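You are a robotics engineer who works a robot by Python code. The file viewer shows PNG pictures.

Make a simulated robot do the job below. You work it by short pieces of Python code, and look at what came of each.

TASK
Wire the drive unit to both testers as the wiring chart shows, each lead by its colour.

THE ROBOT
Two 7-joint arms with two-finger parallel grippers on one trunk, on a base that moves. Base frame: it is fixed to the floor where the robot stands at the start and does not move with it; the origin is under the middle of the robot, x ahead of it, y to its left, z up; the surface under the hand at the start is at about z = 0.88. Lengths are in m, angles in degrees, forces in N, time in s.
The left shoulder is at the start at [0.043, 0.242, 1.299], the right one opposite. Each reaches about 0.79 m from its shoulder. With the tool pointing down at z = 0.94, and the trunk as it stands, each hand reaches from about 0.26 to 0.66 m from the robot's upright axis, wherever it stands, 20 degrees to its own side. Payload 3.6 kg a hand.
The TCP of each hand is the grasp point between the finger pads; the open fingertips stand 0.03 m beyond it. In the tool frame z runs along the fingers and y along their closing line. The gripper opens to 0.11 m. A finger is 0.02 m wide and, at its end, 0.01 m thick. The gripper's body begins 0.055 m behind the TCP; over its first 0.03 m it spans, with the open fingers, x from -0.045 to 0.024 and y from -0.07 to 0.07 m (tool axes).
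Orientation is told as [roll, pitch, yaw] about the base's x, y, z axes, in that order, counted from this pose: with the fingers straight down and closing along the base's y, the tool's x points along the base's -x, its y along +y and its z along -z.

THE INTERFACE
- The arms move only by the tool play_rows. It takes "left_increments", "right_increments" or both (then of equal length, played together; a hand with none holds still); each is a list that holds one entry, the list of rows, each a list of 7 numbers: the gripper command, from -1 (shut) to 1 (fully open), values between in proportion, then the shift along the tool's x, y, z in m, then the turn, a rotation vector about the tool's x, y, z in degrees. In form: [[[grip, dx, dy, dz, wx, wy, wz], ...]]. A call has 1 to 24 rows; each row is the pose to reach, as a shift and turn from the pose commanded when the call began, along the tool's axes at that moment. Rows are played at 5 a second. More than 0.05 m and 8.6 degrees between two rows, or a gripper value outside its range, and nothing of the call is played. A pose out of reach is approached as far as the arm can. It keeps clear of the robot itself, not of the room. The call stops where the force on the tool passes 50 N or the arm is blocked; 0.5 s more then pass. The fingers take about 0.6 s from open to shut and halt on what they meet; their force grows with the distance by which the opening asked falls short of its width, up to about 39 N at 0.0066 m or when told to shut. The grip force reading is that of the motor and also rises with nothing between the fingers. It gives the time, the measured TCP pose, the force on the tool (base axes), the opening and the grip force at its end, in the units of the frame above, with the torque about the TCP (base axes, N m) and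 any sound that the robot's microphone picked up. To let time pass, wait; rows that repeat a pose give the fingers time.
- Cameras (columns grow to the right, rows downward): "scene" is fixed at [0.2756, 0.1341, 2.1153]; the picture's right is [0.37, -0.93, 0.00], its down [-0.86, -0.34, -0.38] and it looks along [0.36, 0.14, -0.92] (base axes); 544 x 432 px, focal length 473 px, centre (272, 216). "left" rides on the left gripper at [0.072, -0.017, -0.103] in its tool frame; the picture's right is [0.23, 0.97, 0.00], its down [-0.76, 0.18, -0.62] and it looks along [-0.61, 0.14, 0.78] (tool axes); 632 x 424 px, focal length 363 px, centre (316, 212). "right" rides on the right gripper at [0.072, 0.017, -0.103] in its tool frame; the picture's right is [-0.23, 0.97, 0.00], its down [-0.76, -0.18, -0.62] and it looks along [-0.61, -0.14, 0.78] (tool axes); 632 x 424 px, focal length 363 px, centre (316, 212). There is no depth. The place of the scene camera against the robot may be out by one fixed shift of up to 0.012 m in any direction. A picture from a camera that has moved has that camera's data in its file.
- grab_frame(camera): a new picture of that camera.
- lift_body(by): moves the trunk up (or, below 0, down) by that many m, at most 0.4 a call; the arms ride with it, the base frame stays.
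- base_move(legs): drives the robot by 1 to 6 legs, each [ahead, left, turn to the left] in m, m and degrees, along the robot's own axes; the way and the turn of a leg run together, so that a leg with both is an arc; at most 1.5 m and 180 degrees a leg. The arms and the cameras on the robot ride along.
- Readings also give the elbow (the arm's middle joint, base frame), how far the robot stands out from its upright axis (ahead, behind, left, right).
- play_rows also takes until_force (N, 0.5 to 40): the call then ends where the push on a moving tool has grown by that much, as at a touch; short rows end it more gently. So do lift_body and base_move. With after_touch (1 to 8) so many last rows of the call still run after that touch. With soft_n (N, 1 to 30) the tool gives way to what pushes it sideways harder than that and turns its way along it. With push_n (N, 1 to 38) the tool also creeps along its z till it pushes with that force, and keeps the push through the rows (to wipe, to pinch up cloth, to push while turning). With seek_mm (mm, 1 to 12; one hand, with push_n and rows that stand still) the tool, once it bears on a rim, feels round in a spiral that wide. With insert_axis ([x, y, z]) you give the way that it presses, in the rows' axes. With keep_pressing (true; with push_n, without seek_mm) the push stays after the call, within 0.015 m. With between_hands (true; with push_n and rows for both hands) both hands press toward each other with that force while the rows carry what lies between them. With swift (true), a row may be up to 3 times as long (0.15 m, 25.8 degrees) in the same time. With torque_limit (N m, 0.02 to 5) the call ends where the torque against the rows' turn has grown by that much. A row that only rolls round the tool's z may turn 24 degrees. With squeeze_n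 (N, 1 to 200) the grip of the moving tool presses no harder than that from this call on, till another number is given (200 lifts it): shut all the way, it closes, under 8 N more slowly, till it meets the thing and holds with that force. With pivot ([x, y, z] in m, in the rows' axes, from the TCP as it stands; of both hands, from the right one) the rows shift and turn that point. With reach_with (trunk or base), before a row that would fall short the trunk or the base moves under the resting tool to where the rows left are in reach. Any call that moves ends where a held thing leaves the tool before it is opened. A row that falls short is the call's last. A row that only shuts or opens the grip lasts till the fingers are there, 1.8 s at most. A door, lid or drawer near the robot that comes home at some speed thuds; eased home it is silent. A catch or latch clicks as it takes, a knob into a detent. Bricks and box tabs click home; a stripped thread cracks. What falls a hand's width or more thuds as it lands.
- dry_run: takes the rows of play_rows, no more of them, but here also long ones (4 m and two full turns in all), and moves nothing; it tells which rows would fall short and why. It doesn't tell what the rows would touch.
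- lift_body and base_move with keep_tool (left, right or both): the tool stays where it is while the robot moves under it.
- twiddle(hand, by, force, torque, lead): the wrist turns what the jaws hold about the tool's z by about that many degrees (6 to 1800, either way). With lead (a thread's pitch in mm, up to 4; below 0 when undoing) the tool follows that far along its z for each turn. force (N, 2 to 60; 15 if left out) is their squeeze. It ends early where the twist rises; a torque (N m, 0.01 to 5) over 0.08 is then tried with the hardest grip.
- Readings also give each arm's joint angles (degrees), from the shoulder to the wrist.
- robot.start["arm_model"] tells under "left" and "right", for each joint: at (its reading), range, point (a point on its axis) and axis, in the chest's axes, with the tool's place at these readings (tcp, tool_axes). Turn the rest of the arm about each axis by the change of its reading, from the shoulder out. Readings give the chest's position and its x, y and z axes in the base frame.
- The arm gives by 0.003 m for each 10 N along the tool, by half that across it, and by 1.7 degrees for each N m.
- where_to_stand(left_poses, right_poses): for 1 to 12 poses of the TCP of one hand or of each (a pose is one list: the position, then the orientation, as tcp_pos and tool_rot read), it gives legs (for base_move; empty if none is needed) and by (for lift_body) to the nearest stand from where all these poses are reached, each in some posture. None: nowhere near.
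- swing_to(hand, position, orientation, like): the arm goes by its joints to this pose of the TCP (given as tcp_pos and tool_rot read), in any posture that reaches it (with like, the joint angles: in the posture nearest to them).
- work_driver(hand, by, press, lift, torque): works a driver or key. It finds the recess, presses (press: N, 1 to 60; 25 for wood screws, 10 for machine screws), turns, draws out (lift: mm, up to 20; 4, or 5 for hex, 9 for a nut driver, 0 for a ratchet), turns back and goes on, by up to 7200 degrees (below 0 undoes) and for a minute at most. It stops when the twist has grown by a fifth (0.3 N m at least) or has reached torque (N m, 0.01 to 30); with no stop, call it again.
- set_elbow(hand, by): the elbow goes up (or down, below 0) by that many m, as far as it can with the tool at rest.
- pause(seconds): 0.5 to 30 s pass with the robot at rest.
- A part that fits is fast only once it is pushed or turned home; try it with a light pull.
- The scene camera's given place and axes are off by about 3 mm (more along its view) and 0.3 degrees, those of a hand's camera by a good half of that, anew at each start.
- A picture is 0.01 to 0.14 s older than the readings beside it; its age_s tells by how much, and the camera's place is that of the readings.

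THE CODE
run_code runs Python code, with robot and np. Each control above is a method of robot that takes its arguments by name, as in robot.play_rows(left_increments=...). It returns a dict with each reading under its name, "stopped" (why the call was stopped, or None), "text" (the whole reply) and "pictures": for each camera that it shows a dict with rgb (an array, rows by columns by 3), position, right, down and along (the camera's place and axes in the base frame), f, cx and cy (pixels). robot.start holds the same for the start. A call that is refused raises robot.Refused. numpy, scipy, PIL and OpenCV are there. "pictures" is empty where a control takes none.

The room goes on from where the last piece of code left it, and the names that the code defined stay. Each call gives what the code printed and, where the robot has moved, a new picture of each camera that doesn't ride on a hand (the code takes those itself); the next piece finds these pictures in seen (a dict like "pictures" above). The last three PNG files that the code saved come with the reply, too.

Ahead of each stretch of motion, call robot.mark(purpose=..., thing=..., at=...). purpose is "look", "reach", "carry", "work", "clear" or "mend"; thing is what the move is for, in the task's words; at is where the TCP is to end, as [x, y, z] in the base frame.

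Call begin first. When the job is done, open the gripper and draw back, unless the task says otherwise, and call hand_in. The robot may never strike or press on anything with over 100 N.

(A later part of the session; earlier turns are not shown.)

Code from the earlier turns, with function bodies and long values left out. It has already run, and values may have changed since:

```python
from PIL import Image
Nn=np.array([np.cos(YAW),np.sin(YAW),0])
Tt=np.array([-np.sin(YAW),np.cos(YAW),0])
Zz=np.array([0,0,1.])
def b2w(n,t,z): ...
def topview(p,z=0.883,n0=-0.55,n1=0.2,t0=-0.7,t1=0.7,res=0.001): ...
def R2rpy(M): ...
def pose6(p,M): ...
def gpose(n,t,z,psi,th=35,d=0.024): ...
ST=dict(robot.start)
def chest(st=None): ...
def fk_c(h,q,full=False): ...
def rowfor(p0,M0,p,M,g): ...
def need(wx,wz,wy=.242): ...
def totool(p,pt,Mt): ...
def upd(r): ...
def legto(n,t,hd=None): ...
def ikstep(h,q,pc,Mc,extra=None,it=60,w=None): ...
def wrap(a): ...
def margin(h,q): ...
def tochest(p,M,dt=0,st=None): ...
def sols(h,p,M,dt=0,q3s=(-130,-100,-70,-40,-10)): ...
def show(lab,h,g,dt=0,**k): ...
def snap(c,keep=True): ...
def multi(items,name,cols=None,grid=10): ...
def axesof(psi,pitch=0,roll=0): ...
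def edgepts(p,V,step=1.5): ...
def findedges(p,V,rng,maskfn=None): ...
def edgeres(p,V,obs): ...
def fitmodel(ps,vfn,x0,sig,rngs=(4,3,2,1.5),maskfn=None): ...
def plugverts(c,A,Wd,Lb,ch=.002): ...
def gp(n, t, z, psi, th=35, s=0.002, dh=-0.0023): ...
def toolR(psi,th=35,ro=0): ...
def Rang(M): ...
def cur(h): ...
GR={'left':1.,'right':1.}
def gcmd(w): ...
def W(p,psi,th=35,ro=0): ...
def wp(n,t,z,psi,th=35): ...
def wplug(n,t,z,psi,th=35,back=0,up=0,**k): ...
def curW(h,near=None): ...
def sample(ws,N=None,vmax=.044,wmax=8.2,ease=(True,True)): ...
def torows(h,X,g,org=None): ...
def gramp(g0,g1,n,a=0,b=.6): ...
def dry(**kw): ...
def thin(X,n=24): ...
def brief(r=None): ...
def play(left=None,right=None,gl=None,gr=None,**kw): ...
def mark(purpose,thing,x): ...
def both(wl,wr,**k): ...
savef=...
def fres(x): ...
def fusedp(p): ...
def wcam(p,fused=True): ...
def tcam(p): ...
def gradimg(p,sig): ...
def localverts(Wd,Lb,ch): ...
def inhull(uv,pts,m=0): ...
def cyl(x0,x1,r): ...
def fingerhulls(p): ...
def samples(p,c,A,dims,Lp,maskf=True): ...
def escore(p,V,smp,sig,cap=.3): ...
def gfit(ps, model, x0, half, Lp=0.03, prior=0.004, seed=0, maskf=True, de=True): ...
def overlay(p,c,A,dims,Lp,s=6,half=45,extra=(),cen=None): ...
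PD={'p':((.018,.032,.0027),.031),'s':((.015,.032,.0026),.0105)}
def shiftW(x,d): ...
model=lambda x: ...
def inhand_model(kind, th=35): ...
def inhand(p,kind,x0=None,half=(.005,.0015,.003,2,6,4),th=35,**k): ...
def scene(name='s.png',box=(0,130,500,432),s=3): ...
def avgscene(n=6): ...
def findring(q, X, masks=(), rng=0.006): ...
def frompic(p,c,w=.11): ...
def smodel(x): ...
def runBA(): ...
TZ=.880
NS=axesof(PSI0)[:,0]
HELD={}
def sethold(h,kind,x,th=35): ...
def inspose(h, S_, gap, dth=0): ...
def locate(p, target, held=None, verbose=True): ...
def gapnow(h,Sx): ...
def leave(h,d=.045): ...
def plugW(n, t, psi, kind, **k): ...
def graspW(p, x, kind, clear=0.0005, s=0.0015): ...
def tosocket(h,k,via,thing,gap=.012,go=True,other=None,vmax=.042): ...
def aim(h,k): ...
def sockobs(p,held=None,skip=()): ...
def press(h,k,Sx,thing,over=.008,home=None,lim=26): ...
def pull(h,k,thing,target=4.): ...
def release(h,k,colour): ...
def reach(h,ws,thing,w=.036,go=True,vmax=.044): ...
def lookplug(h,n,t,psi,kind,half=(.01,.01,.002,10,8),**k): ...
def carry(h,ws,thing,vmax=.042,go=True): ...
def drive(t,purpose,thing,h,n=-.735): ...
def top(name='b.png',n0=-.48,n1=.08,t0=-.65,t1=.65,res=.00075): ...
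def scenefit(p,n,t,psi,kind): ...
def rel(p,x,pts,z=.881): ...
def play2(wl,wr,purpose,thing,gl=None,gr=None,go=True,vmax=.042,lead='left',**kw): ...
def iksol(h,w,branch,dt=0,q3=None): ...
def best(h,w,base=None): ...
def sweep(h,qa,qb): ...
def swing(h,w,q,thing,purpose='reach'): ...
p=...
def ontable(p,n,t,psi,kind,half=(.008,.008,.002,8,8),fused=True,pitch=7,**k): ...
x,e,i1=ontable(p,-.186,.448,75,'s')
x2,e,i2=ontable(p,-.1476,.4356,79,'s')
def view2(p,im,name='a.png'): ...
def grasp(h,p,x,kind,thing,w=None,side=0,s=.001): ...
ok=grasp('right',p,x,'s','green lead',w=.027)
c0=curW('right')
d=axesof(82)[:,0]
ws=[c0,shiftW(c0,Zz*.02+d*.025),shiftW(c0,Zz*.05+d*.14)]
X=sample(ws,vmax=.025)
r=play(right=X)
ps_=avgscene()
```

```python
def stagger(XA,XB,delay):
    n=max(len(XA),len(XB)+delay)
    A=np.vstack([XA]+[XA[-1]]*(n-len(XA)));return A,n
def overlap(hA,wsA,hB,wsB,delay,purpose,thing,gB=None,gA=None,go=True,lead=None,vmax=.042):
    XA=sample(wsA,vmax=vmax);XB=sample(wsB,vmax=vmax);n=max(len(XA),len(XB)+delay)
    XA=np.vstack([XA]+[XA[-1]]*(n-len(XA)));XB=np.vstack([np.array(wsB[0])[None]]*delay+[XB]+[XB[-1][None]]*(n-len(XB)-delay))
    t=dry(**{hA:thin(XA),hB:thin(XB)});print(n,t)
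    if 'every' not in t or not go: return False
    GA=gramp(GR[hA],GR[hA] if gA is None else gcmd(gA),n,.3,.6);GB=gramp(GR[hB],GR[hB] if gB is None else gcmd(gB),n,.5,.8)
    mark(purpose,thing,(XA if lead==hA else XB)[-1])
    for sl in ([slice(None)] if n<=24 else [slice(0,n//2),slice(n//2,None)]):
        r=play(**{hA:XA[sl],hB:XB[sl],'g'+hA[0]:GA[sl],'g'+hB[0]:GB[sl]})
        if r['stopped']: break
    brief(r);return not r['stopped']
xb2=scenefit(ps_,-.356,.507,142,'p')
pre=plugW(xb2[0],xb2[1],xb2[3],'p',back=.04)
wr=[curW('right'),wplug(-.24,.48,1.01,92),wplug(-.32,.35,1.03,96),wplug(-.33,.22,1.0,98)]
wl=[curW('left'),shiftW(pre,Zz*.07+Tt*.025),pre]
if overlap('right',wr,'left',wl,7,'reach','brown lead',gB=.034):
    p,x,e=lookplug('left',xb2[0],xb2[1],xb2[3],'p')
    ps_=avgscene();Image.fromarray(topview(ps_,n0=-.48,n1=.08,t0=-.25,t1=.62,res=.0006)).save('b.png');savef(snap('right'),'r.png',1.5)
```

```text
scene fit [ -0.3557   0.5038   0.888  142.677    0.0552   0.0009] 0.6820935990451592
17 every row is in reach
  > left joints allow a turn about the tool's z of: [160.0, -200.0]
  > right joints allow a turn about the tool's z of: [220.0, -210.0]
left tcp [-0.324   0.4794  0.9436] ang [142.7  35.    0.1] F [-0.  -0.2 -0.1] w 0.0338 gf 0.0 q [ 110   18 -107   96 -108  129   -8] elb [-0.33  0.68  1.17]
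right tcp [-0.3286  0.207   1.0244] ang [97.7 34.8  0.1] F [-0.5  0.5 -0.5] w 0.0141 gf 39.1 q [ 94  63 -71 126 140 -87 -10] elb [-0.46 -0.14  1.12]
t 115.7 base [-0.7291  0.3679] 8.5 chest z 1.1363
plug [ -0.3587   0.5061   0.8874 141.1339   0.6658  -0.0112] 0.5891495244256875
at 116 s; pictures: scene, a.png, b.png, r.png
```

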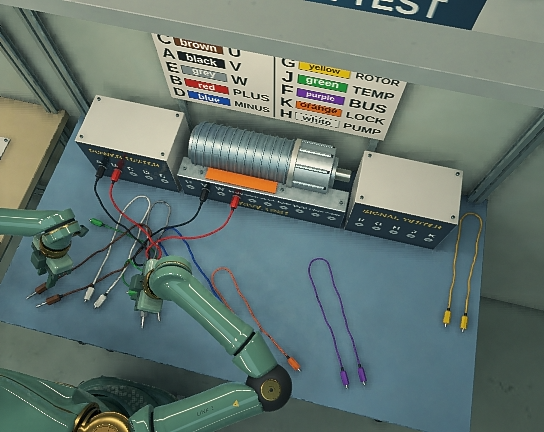

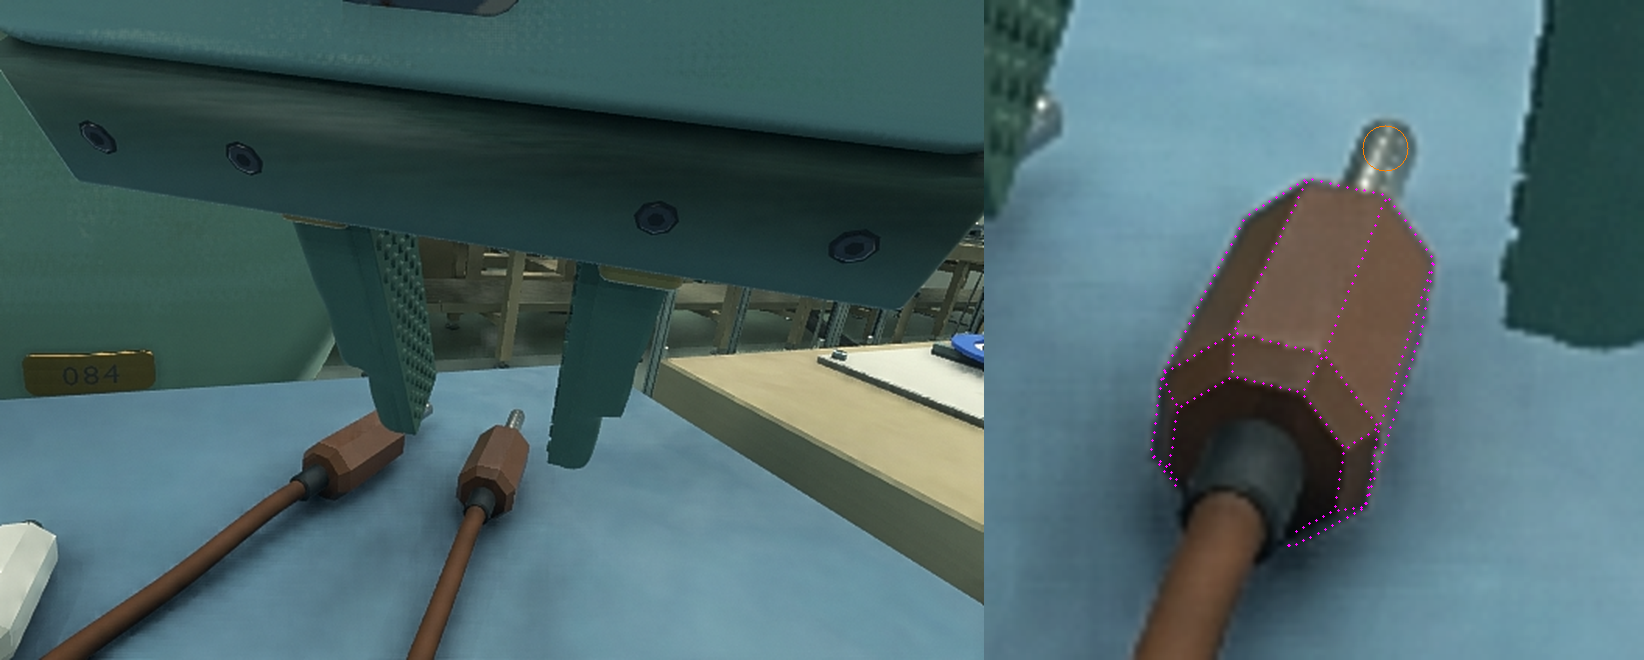

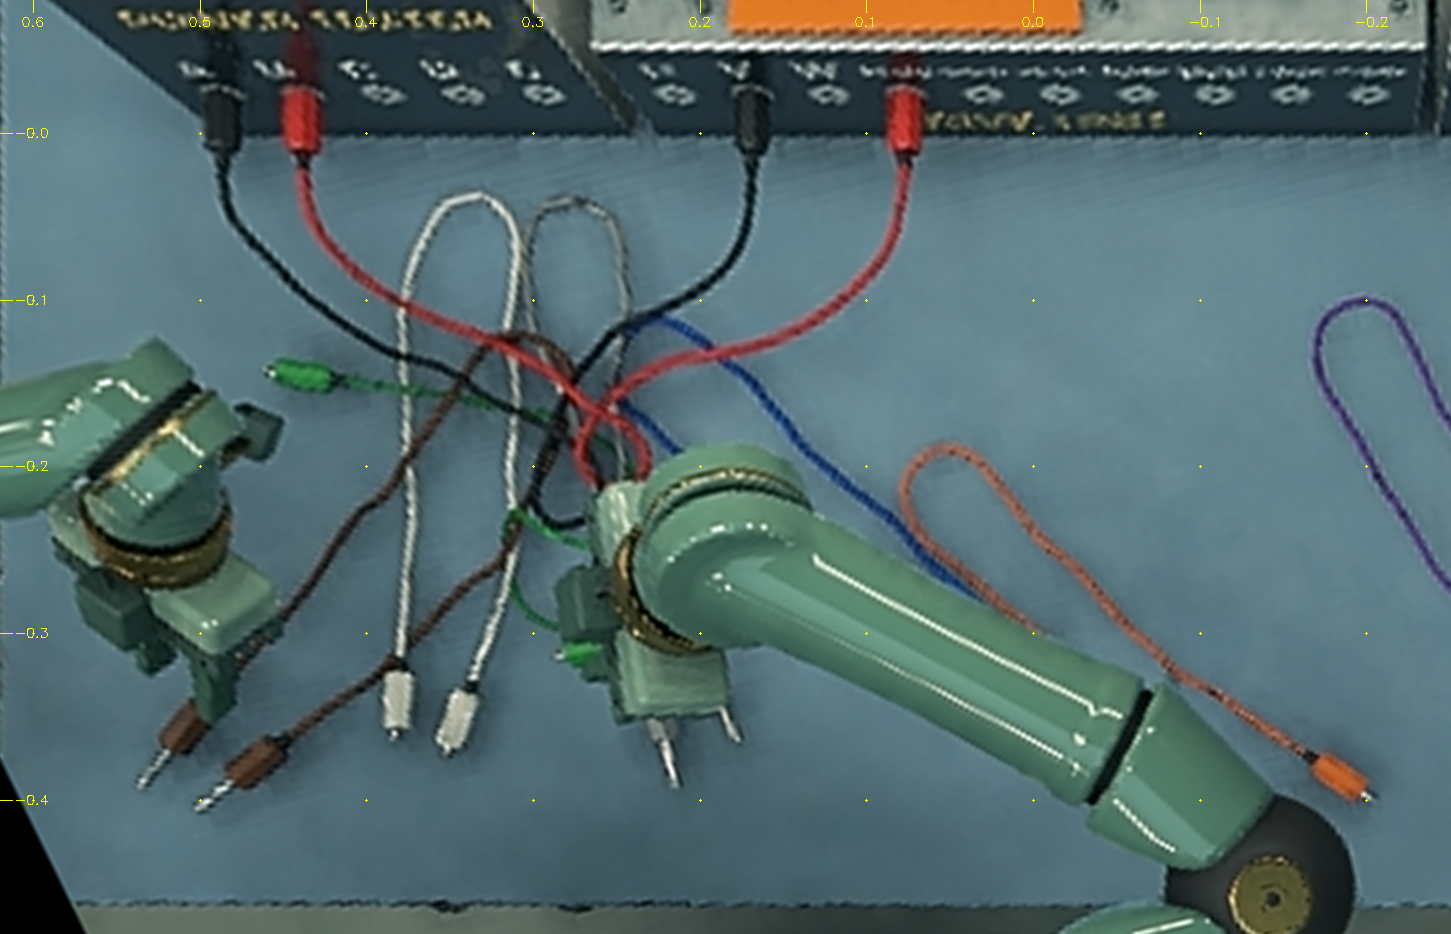

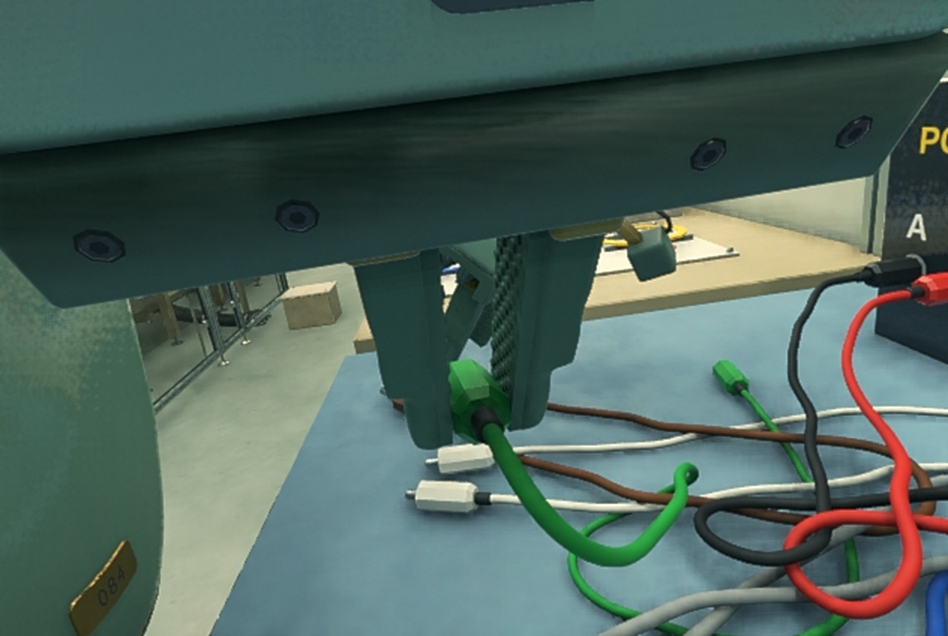

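```python
ok=grasp('left',p,x,'p','brown lead',w=.031);print(ok)
if ok:
    c0=curW('left',141)
    X=tosocket('left','C',[c0,shiftW(c0,Zz*.05+Nn*.012),wplug(-.26,.48,1.03,95),wplug(-.16,.41,1.02,30)],'brown lead')
    if abs(curW('left')[3])<5: Sx=aim('left','C')
    ps_=avgscene();Image.fromarray(topview(ps_,n0=-.48,n1=.08,t0=-.25,t1=.62,res=.0006)).save('b.png');savef(snap('right'),'r.png',1.5)
```

```text
down: F [-1.   1.   2.3] z 0.9108 above aim 0.0016 stopped in row 9 (le
  > left joints allow a turn about the tool's z of: [170.0, -200.0]
left tcp [-0.3454  0.4962  0.9106] ang [141.2  35.3   0. ] F [ 0.  -0.5  0.3] w 0.0169 gf 39.2 q [ 106   21 -108  102 -110  125   -4] elb [-0.34  0.7   1.15]
right tcp [-0.3285  0.2071  1.0244] ang [97.7 34.8  0.2] F [ 0.1  0.4 -0.4] w 0.0141 gf 39.0 q [ 94  63 -71 126 140 -87 -10] elb [-0.46 -0.14  1.12]
t 119.2 base [-0.7291  0.3679] 8.5 chest z 1.1362
in hand [-0.0031 -0.      0.0025  0.1438 -0.5962  1.1147] 0.5146006572720361
True
22 every row is in reach
  > left joints allow a turn about the tool's z of: [60.0, -310.0]
left tcp [-0.0757  0.3654  0.9636] ang [-0.5 35.5  0. ] F [ 0.  -0.5 -0.5] w 0.0169 gf 38.8 q [ 116    4 -115   75 -125   71 -120] elb [-0.33  0.6   1.2 ]
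right tcp [-0.3284  0.2073  1.0244] ang [97.7 34.8  0.2] F [ 0.1  0.7 -0.5] w 0.0141 gf 39.3 q [ 94  63 -71 126 140 -87 -10] elb [-0.46 -0.14  1.12]
t 124.0 base [-0.7291  0.3679] 8.5 chest z 1.1346
in hand [-0.0044 -0.0001  0.003   1.004  -0.555   1.6709] 0.5256025530434026
rings ['D', 'E'] shift [-0.0003 -0.0011  0.0011] rms 0.24
tip offset [0.0138 0.0003 0.0007]
at 124 s; pictures: scene, a.png, b.png, r.png
```

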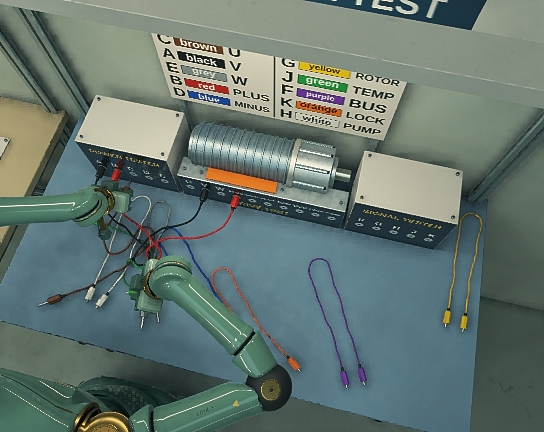

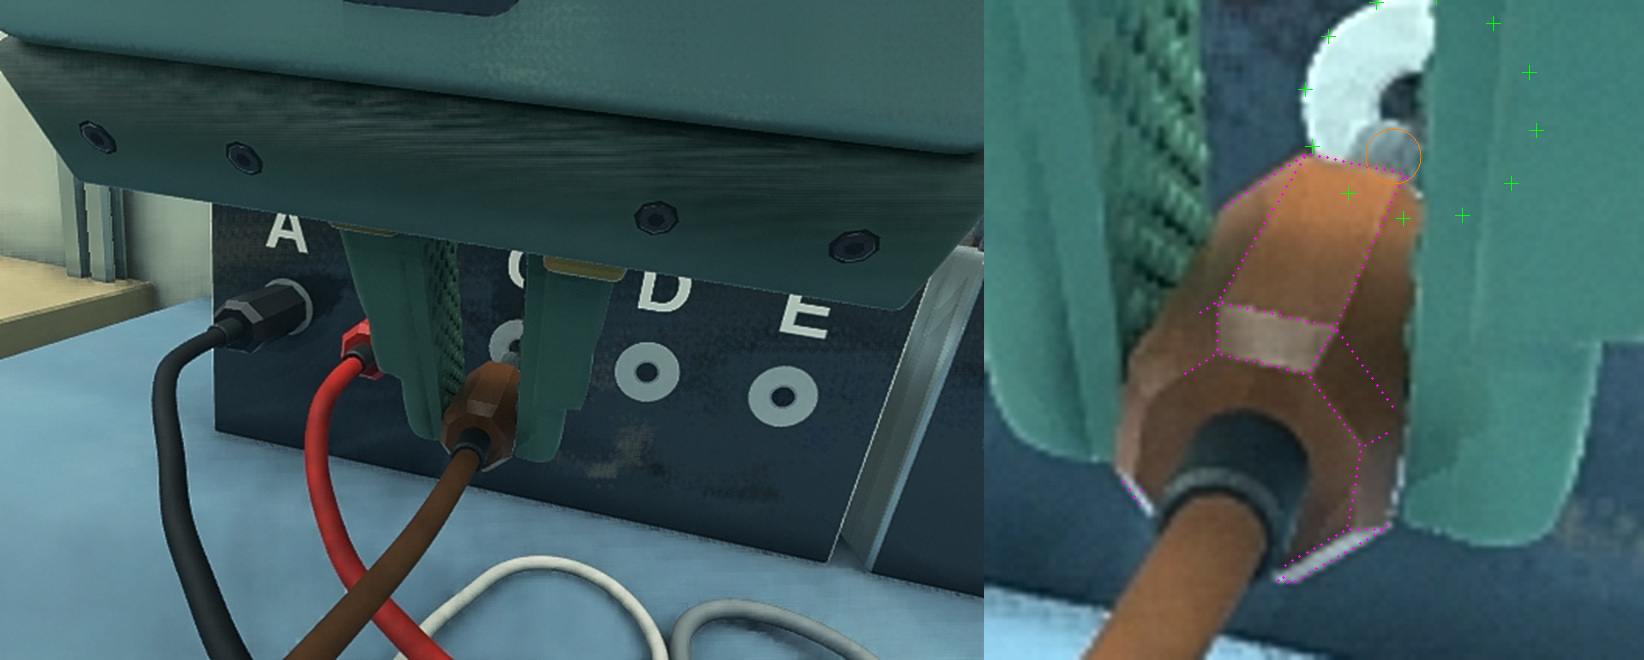

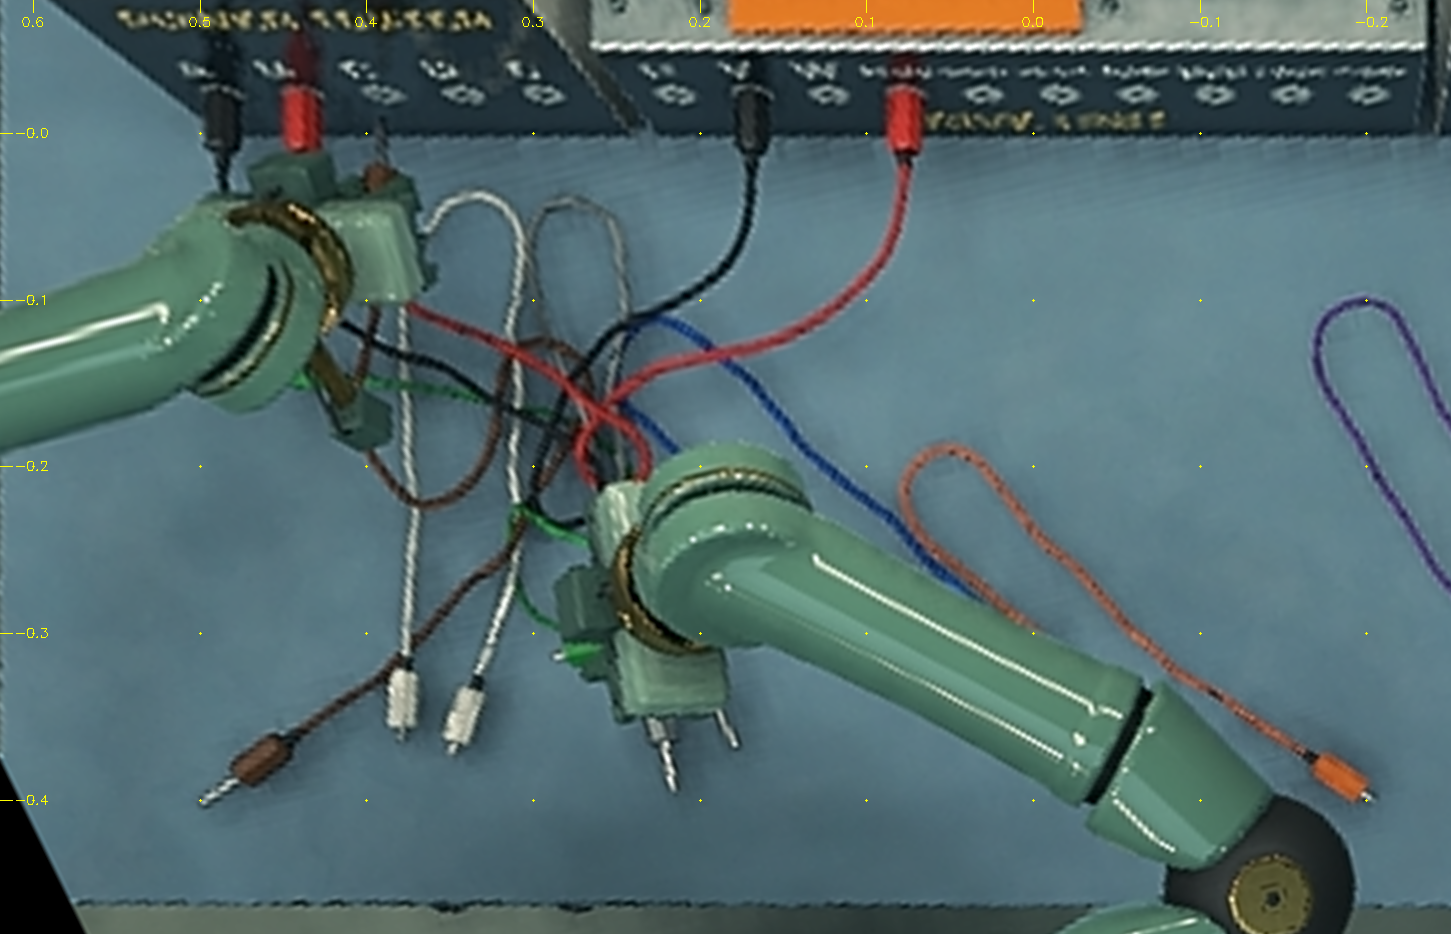

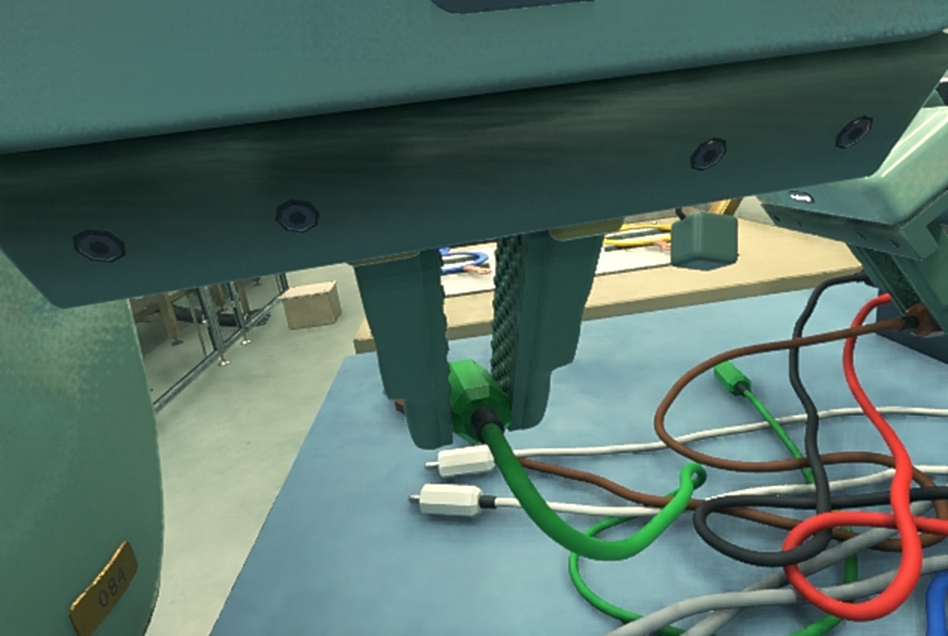

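```python
def pull(h,k,thing,target=4.):
    F=np.array(ST[h+'_ft_force'])@NS;c0=curW(h);d=(target-F)*.0004+.0004
    n=max(int(np.ceil(d/.0035)),1)
    mark('work',thing+' in '+k+', light pull',shiftW(c0,-NS*.001))
    r=play(**{h:[shiftW(c0,-NS*d*(i+1)/n) for i in range(n)]+[shiftW(c0,-NS*d)]*2})
    F=np.array(ST[h+'_ft_force']);p=snap(h)
    try: Sa,ob=locate(p,k,HELD[h]['m'],False);tip=gapnow(h,Sa)
    except Exception as ex: tip=gapnow(h,Sx);ob={}
    print('pull: F',np.round([F@NS,F@Tt,F[2]],1),[l for l in r['text'].split('\n') if 'heard' in l],'tip',tip,list(ob))
    view2(p,overlay(tcam(p),*HELD[h]['m'],PD[HELD[h]['kind']][1],6,55))
    return F@NS,tip[0]
r,F,d=press('left','C',Sx,'brown lead',over=.007)
if d<-.025: print(pull('left','C','brown lead'))
savef(snap('right'),'r.png',1.5)
```

```text
press: None ['heard: snap'] F [-14.6   3.3  -0.6] T [0.0, 0.31, 0.02] tip [-0.0286 -0.0018  0.0004]
pull: F [ 3.3 -1.5 -1.1] [] tip [-0.029  -0.0003  0.0006] ['D', 'E']
(np.float64(3.334691118856532), np.float64(-0.028988106490797055))
at 129 s; pictures: scene, a.png, r.png
```

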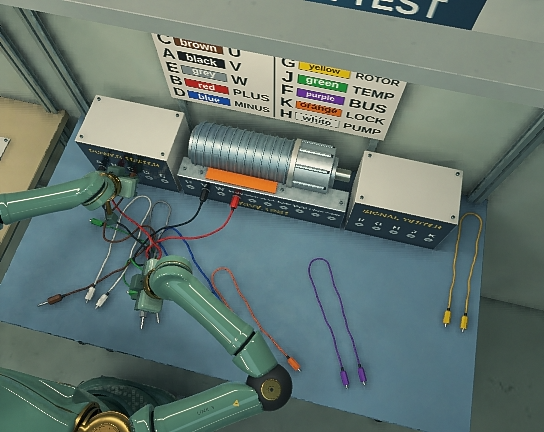

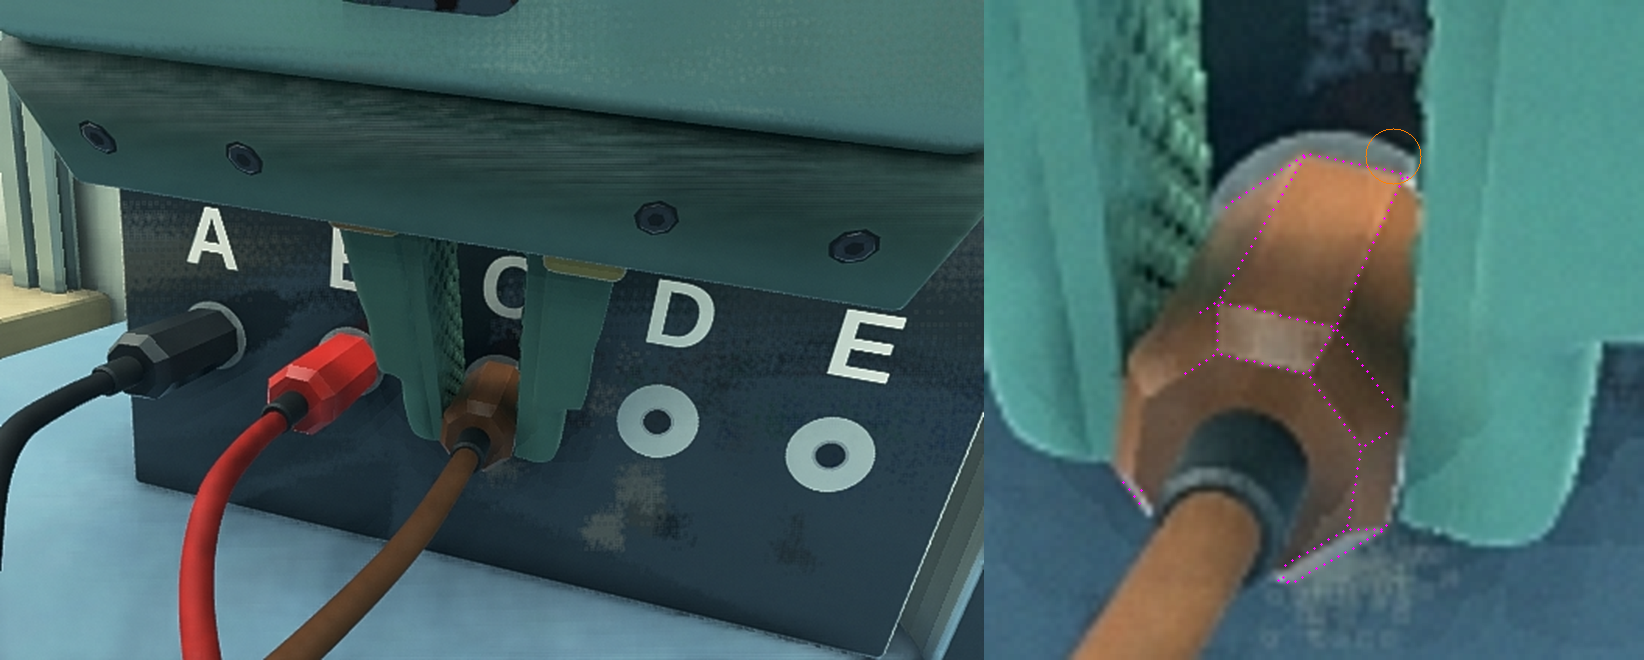

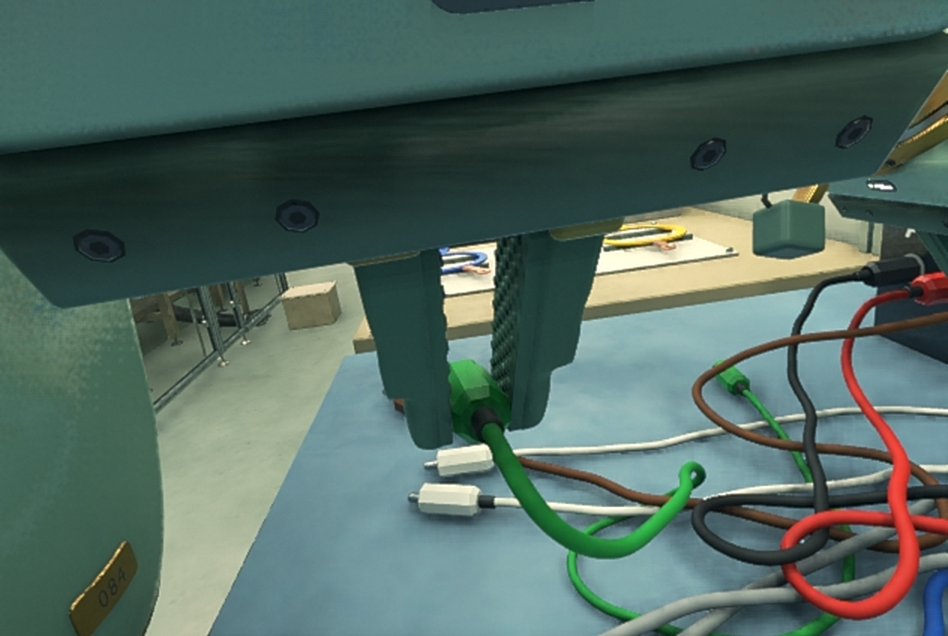

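```python
ws=release('left','C','brown')
pre=plugW(-.1475,.4357,79,'s',back=.02,up=.018)
if reach('left',ws+[wp(-.12,.41,1.03,40),shiftW(pre,Zz*.04),pre],'green lead',w=.03):
    p,x,e=lookplug('left',-.1475,.4357,79,'s')
```

```text
14 every row is in reach
  > left joints allow a turn about the tool's z of: [90.0, -270.0]
left tcp [-0.1524  0.4091  0.9455] ang [79.  35.   0.2] F [ 0.3 -1.   0.5] w 0.0307 gf 0.1 q [ 115  -12 -125   56 -117  117  -80] elb [-0.35  0.52  1.19]
right tcp [-0.3275  0.2061  1.0246] ang [97.7 34.8  0.1] F [ 0.5  1.1 -0.4] w 0.0141 gf 39.3 q [ 94  62 -71 126 139 -87 -10] elb [-0.47 -0.14  1.12]
t 132.9 base [-0.7291  0.3679] 8.5 chest z 1.1383
plug [-0.1463  0.4348  0.8862 83.6701 -0.4957  0.5296] 0.5554446078660067
at 133 s; pictures: scene, a.png
```

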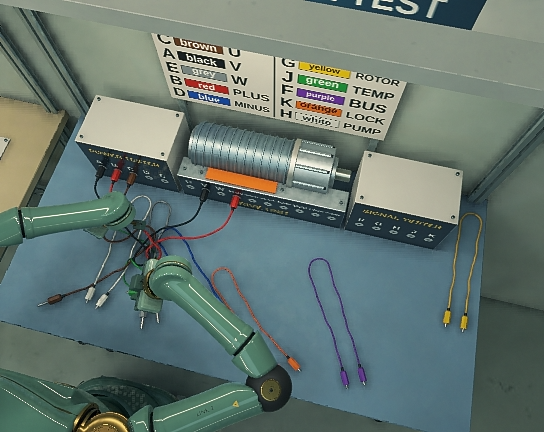

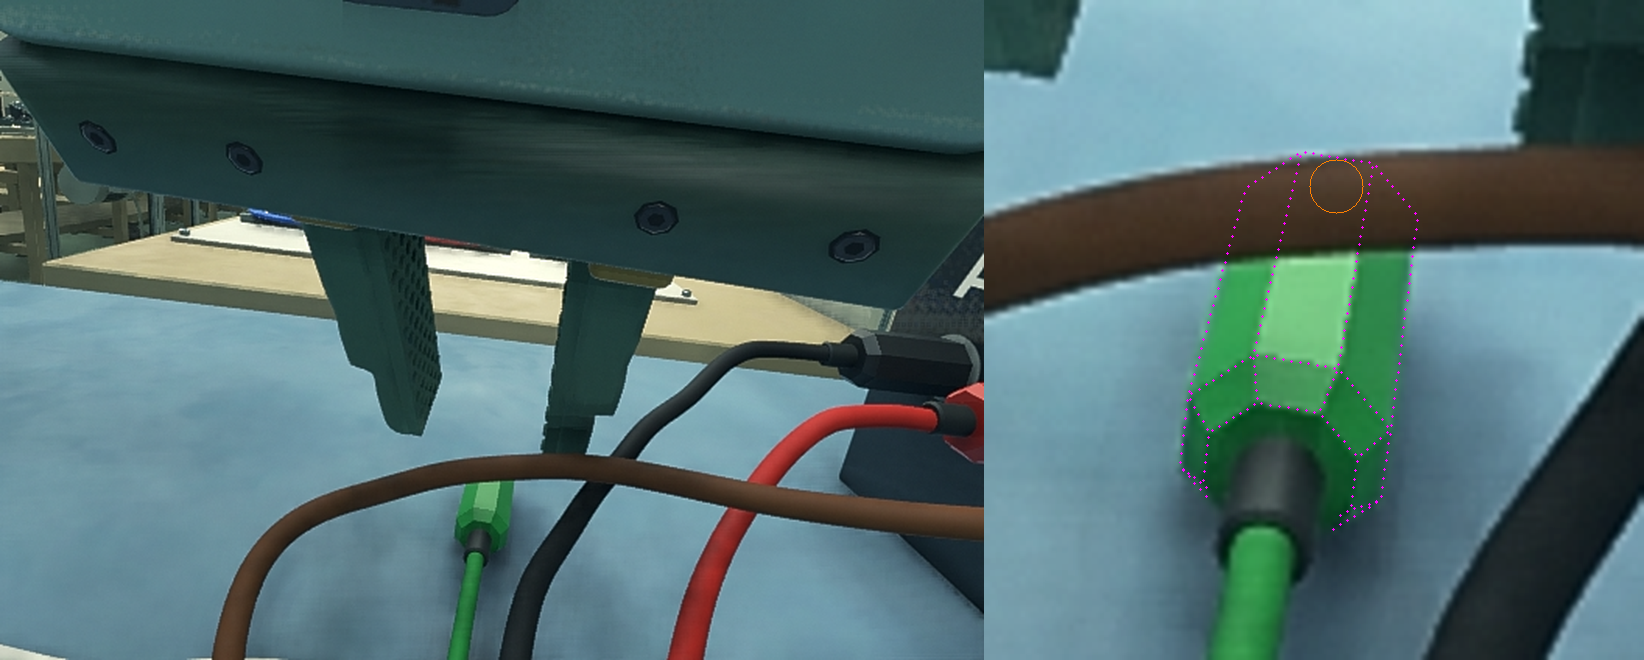

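```python
x[3]=82.5
ok=grasp('left',p,x,'s','green lead',w=.026);print(ok)
savef(snap('right'),'r.png',1.5)
```

```text
down: F [-1.1 -0.1  0.7] z 0.9114 above aim 0.0009 stopped in row 10 (l
  > left joints allow a turn about the tool's z of: [90.0, -260.0]
left tcp [-0.1465  0.4188  0.9115] ang [82.4 34.8  0. ] F [-0.3 -0.2  0. ] w 0.014 gf 39.2 q [ 110  -12 -127   52 -118  115  -77] elb [-0.34  0.52  1.16]
right tcp [-0.3274  0.2061  1.0246] ang [97.7 34.8  0.2] F [ 0.6  0.7 -1. ] w 0.0141 gf 38.8 q [ 94  62 -71 126 139 -87 -10] elb [-0.47 -0.14  1.12]
t 136.3 base [-0.7291  0.3679] 8.5 chest z 1.1382
in hand [-0.0003  0.0004  0.      1.2004 -2.9078  0.7456] 0.6086719168685687
True
at 137 s; pictures: scene, a.png, r.png
```

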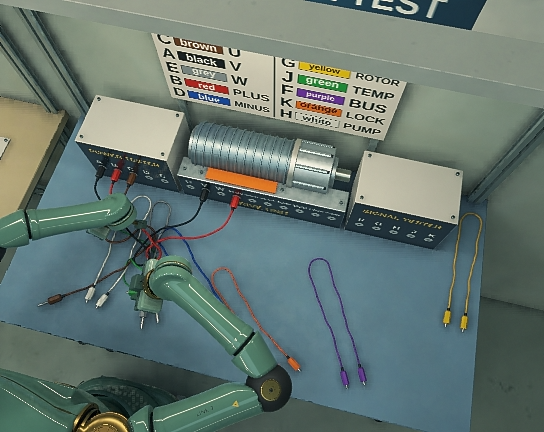

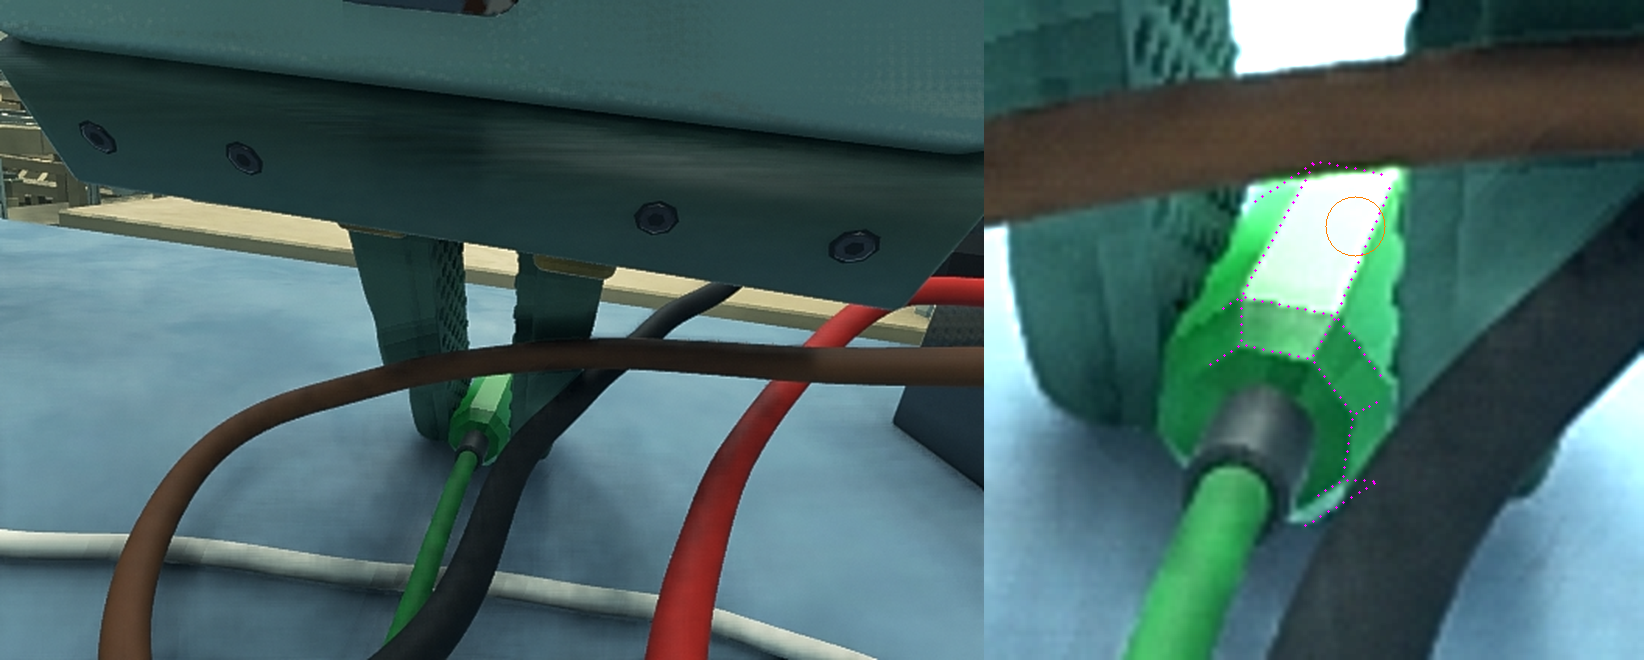

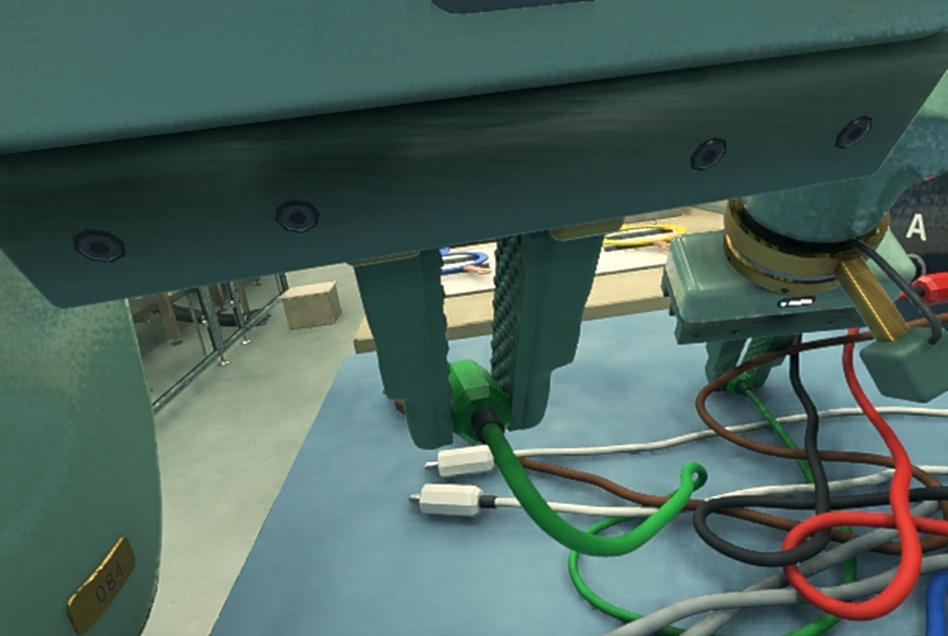

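```python
c0=curW('left',82)
wl=[c0,shiftW(c0,Zz*.022+Tt*.03),wplug(-.16,.57,.955,85),wplug(-.19,.69,1.02,85)]
wr=[curW('right',98),wplug(-.33,.35,1.01,98),wplug(-.31,.50,.975,98)]
ok=overlap('left',wl,'right',wr,2,'work','green lead, draw out of the heap',vmax=.03,lead='left')
ps_=avgscene();Image.fromarray(topview(ps_,n0=-.48,n1=.08,t0=-.15,t1=.72,res=.0006)).save('b.png');savef(snap('right'),'r.png',1.5)
```

```text
14 every row is in reach
  > left joints allow a turn about the tool's z of: [90.0, -280.0]
  > right joints allow a turn about the tool's z of: [210.0, -190.0]
left tcp [-0.1929  0.6754  1.0423] ang [85.5 34.7  0.1] F [-0.7  0.1  0.9] w 0.014 gf 38.9 q [ 138   31 -132   96 -123  116  -82] elb [-0.41  0.75  1.29]
right tcp [-0.3085  0.4839  0.9977] ang [98.1 34.8  0. ] F [ 0.2 -1.   0. ] w 0.0141 gf 39.2 q [ 96  11 -81 101 113 -76  12] elb [-0.33  0.09  1.11]
t 139.8 base [-0.7291  0.3679] 8.5 chest z 1.1392
at 140 s; pictures: scene, b.png, r.png
```

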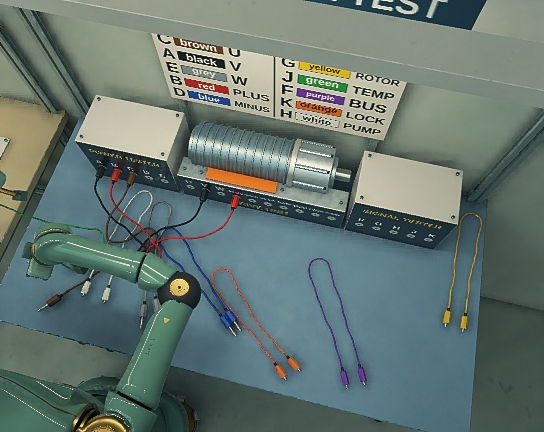

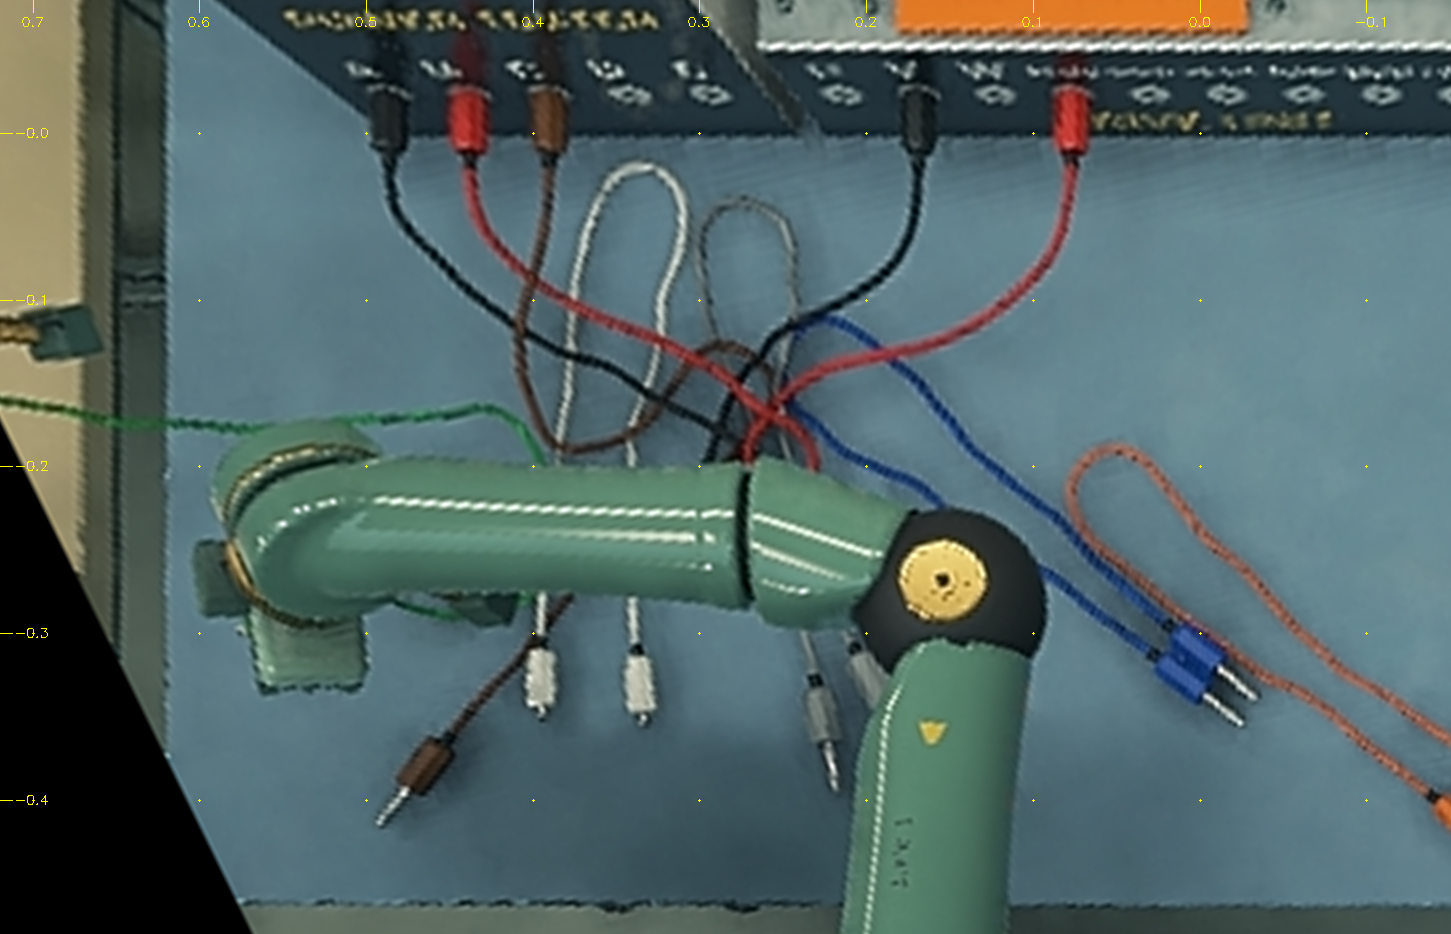

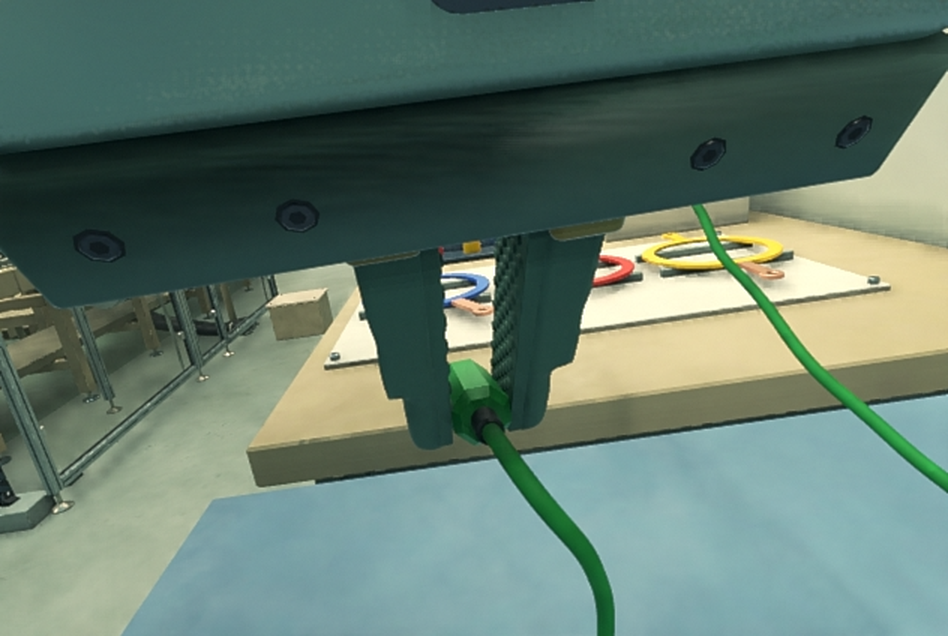

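```python
wl=[curW('left',85),wplug(-.25,.69,1.12,65),wplug(-.25,.64,1.19,0)]
wr=[curW('right',98),wplug(-.31,.47,1.09,75),wplug(-.25,.30,1.19,0)]
ok=play2(wl,wr,'carry','green lead',vmax=.035)
ps_=avgscene();Image.fromarray(topview(ps_,n0=-.48,n1=.08,t0=-.15,t1=.72,res=.0006)).save('b.png')
for h in('left','right'):
    p=snap(h);H=HELD[h];x0=H['x'].copy()
    if h=='left':x0=np.array([-.001,0,.0008,0,0,0])
    xx,e,im=inhand(p,'s',x0=x0);print(h,xx,e);xx[3]=0;sethold(h,'s',xx);view2(p,im,h[0]+'.png')
```

```text
15 every row is in reach
  > left joints allow a turn about the tool's z of: [20.0, -360.0]
  > right joints allow a turn about the tool's z of: [70.0, -330.0]
left tcp [-0.2668  0.6378  1.2136] ang [-0.1 35.2  0.4] F [ 1.   0.5 -0.9] w 0.014 gf 39.4 q [ 154   60 -103  120 -115  106 -156] elb [-0.53  0.87  1.27]
right tcp [-0.2628  0.2985  1.2114] ang [ 0.1 35.1  0.2] F [-0.5 -0.2 -0.1] w 0.0141 gf 39.0 q [ 154   25 -102  110  132  -96  112] elb [-0.45  0.02  1.36]
t 143.3 base [-0.7291  0.3679] 8.5 chest z 1.1378
left [-0.0005 -0.      0.001   0.5079 -0.2772 -0.128 ] 0.4746510610308638
right [-0.0016 -0.      0.0026  0.5572 -7.4823 -0.8299] 0.5894013178550852
at 144 s; pictures: scene, b.png, l.png, r.png
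```

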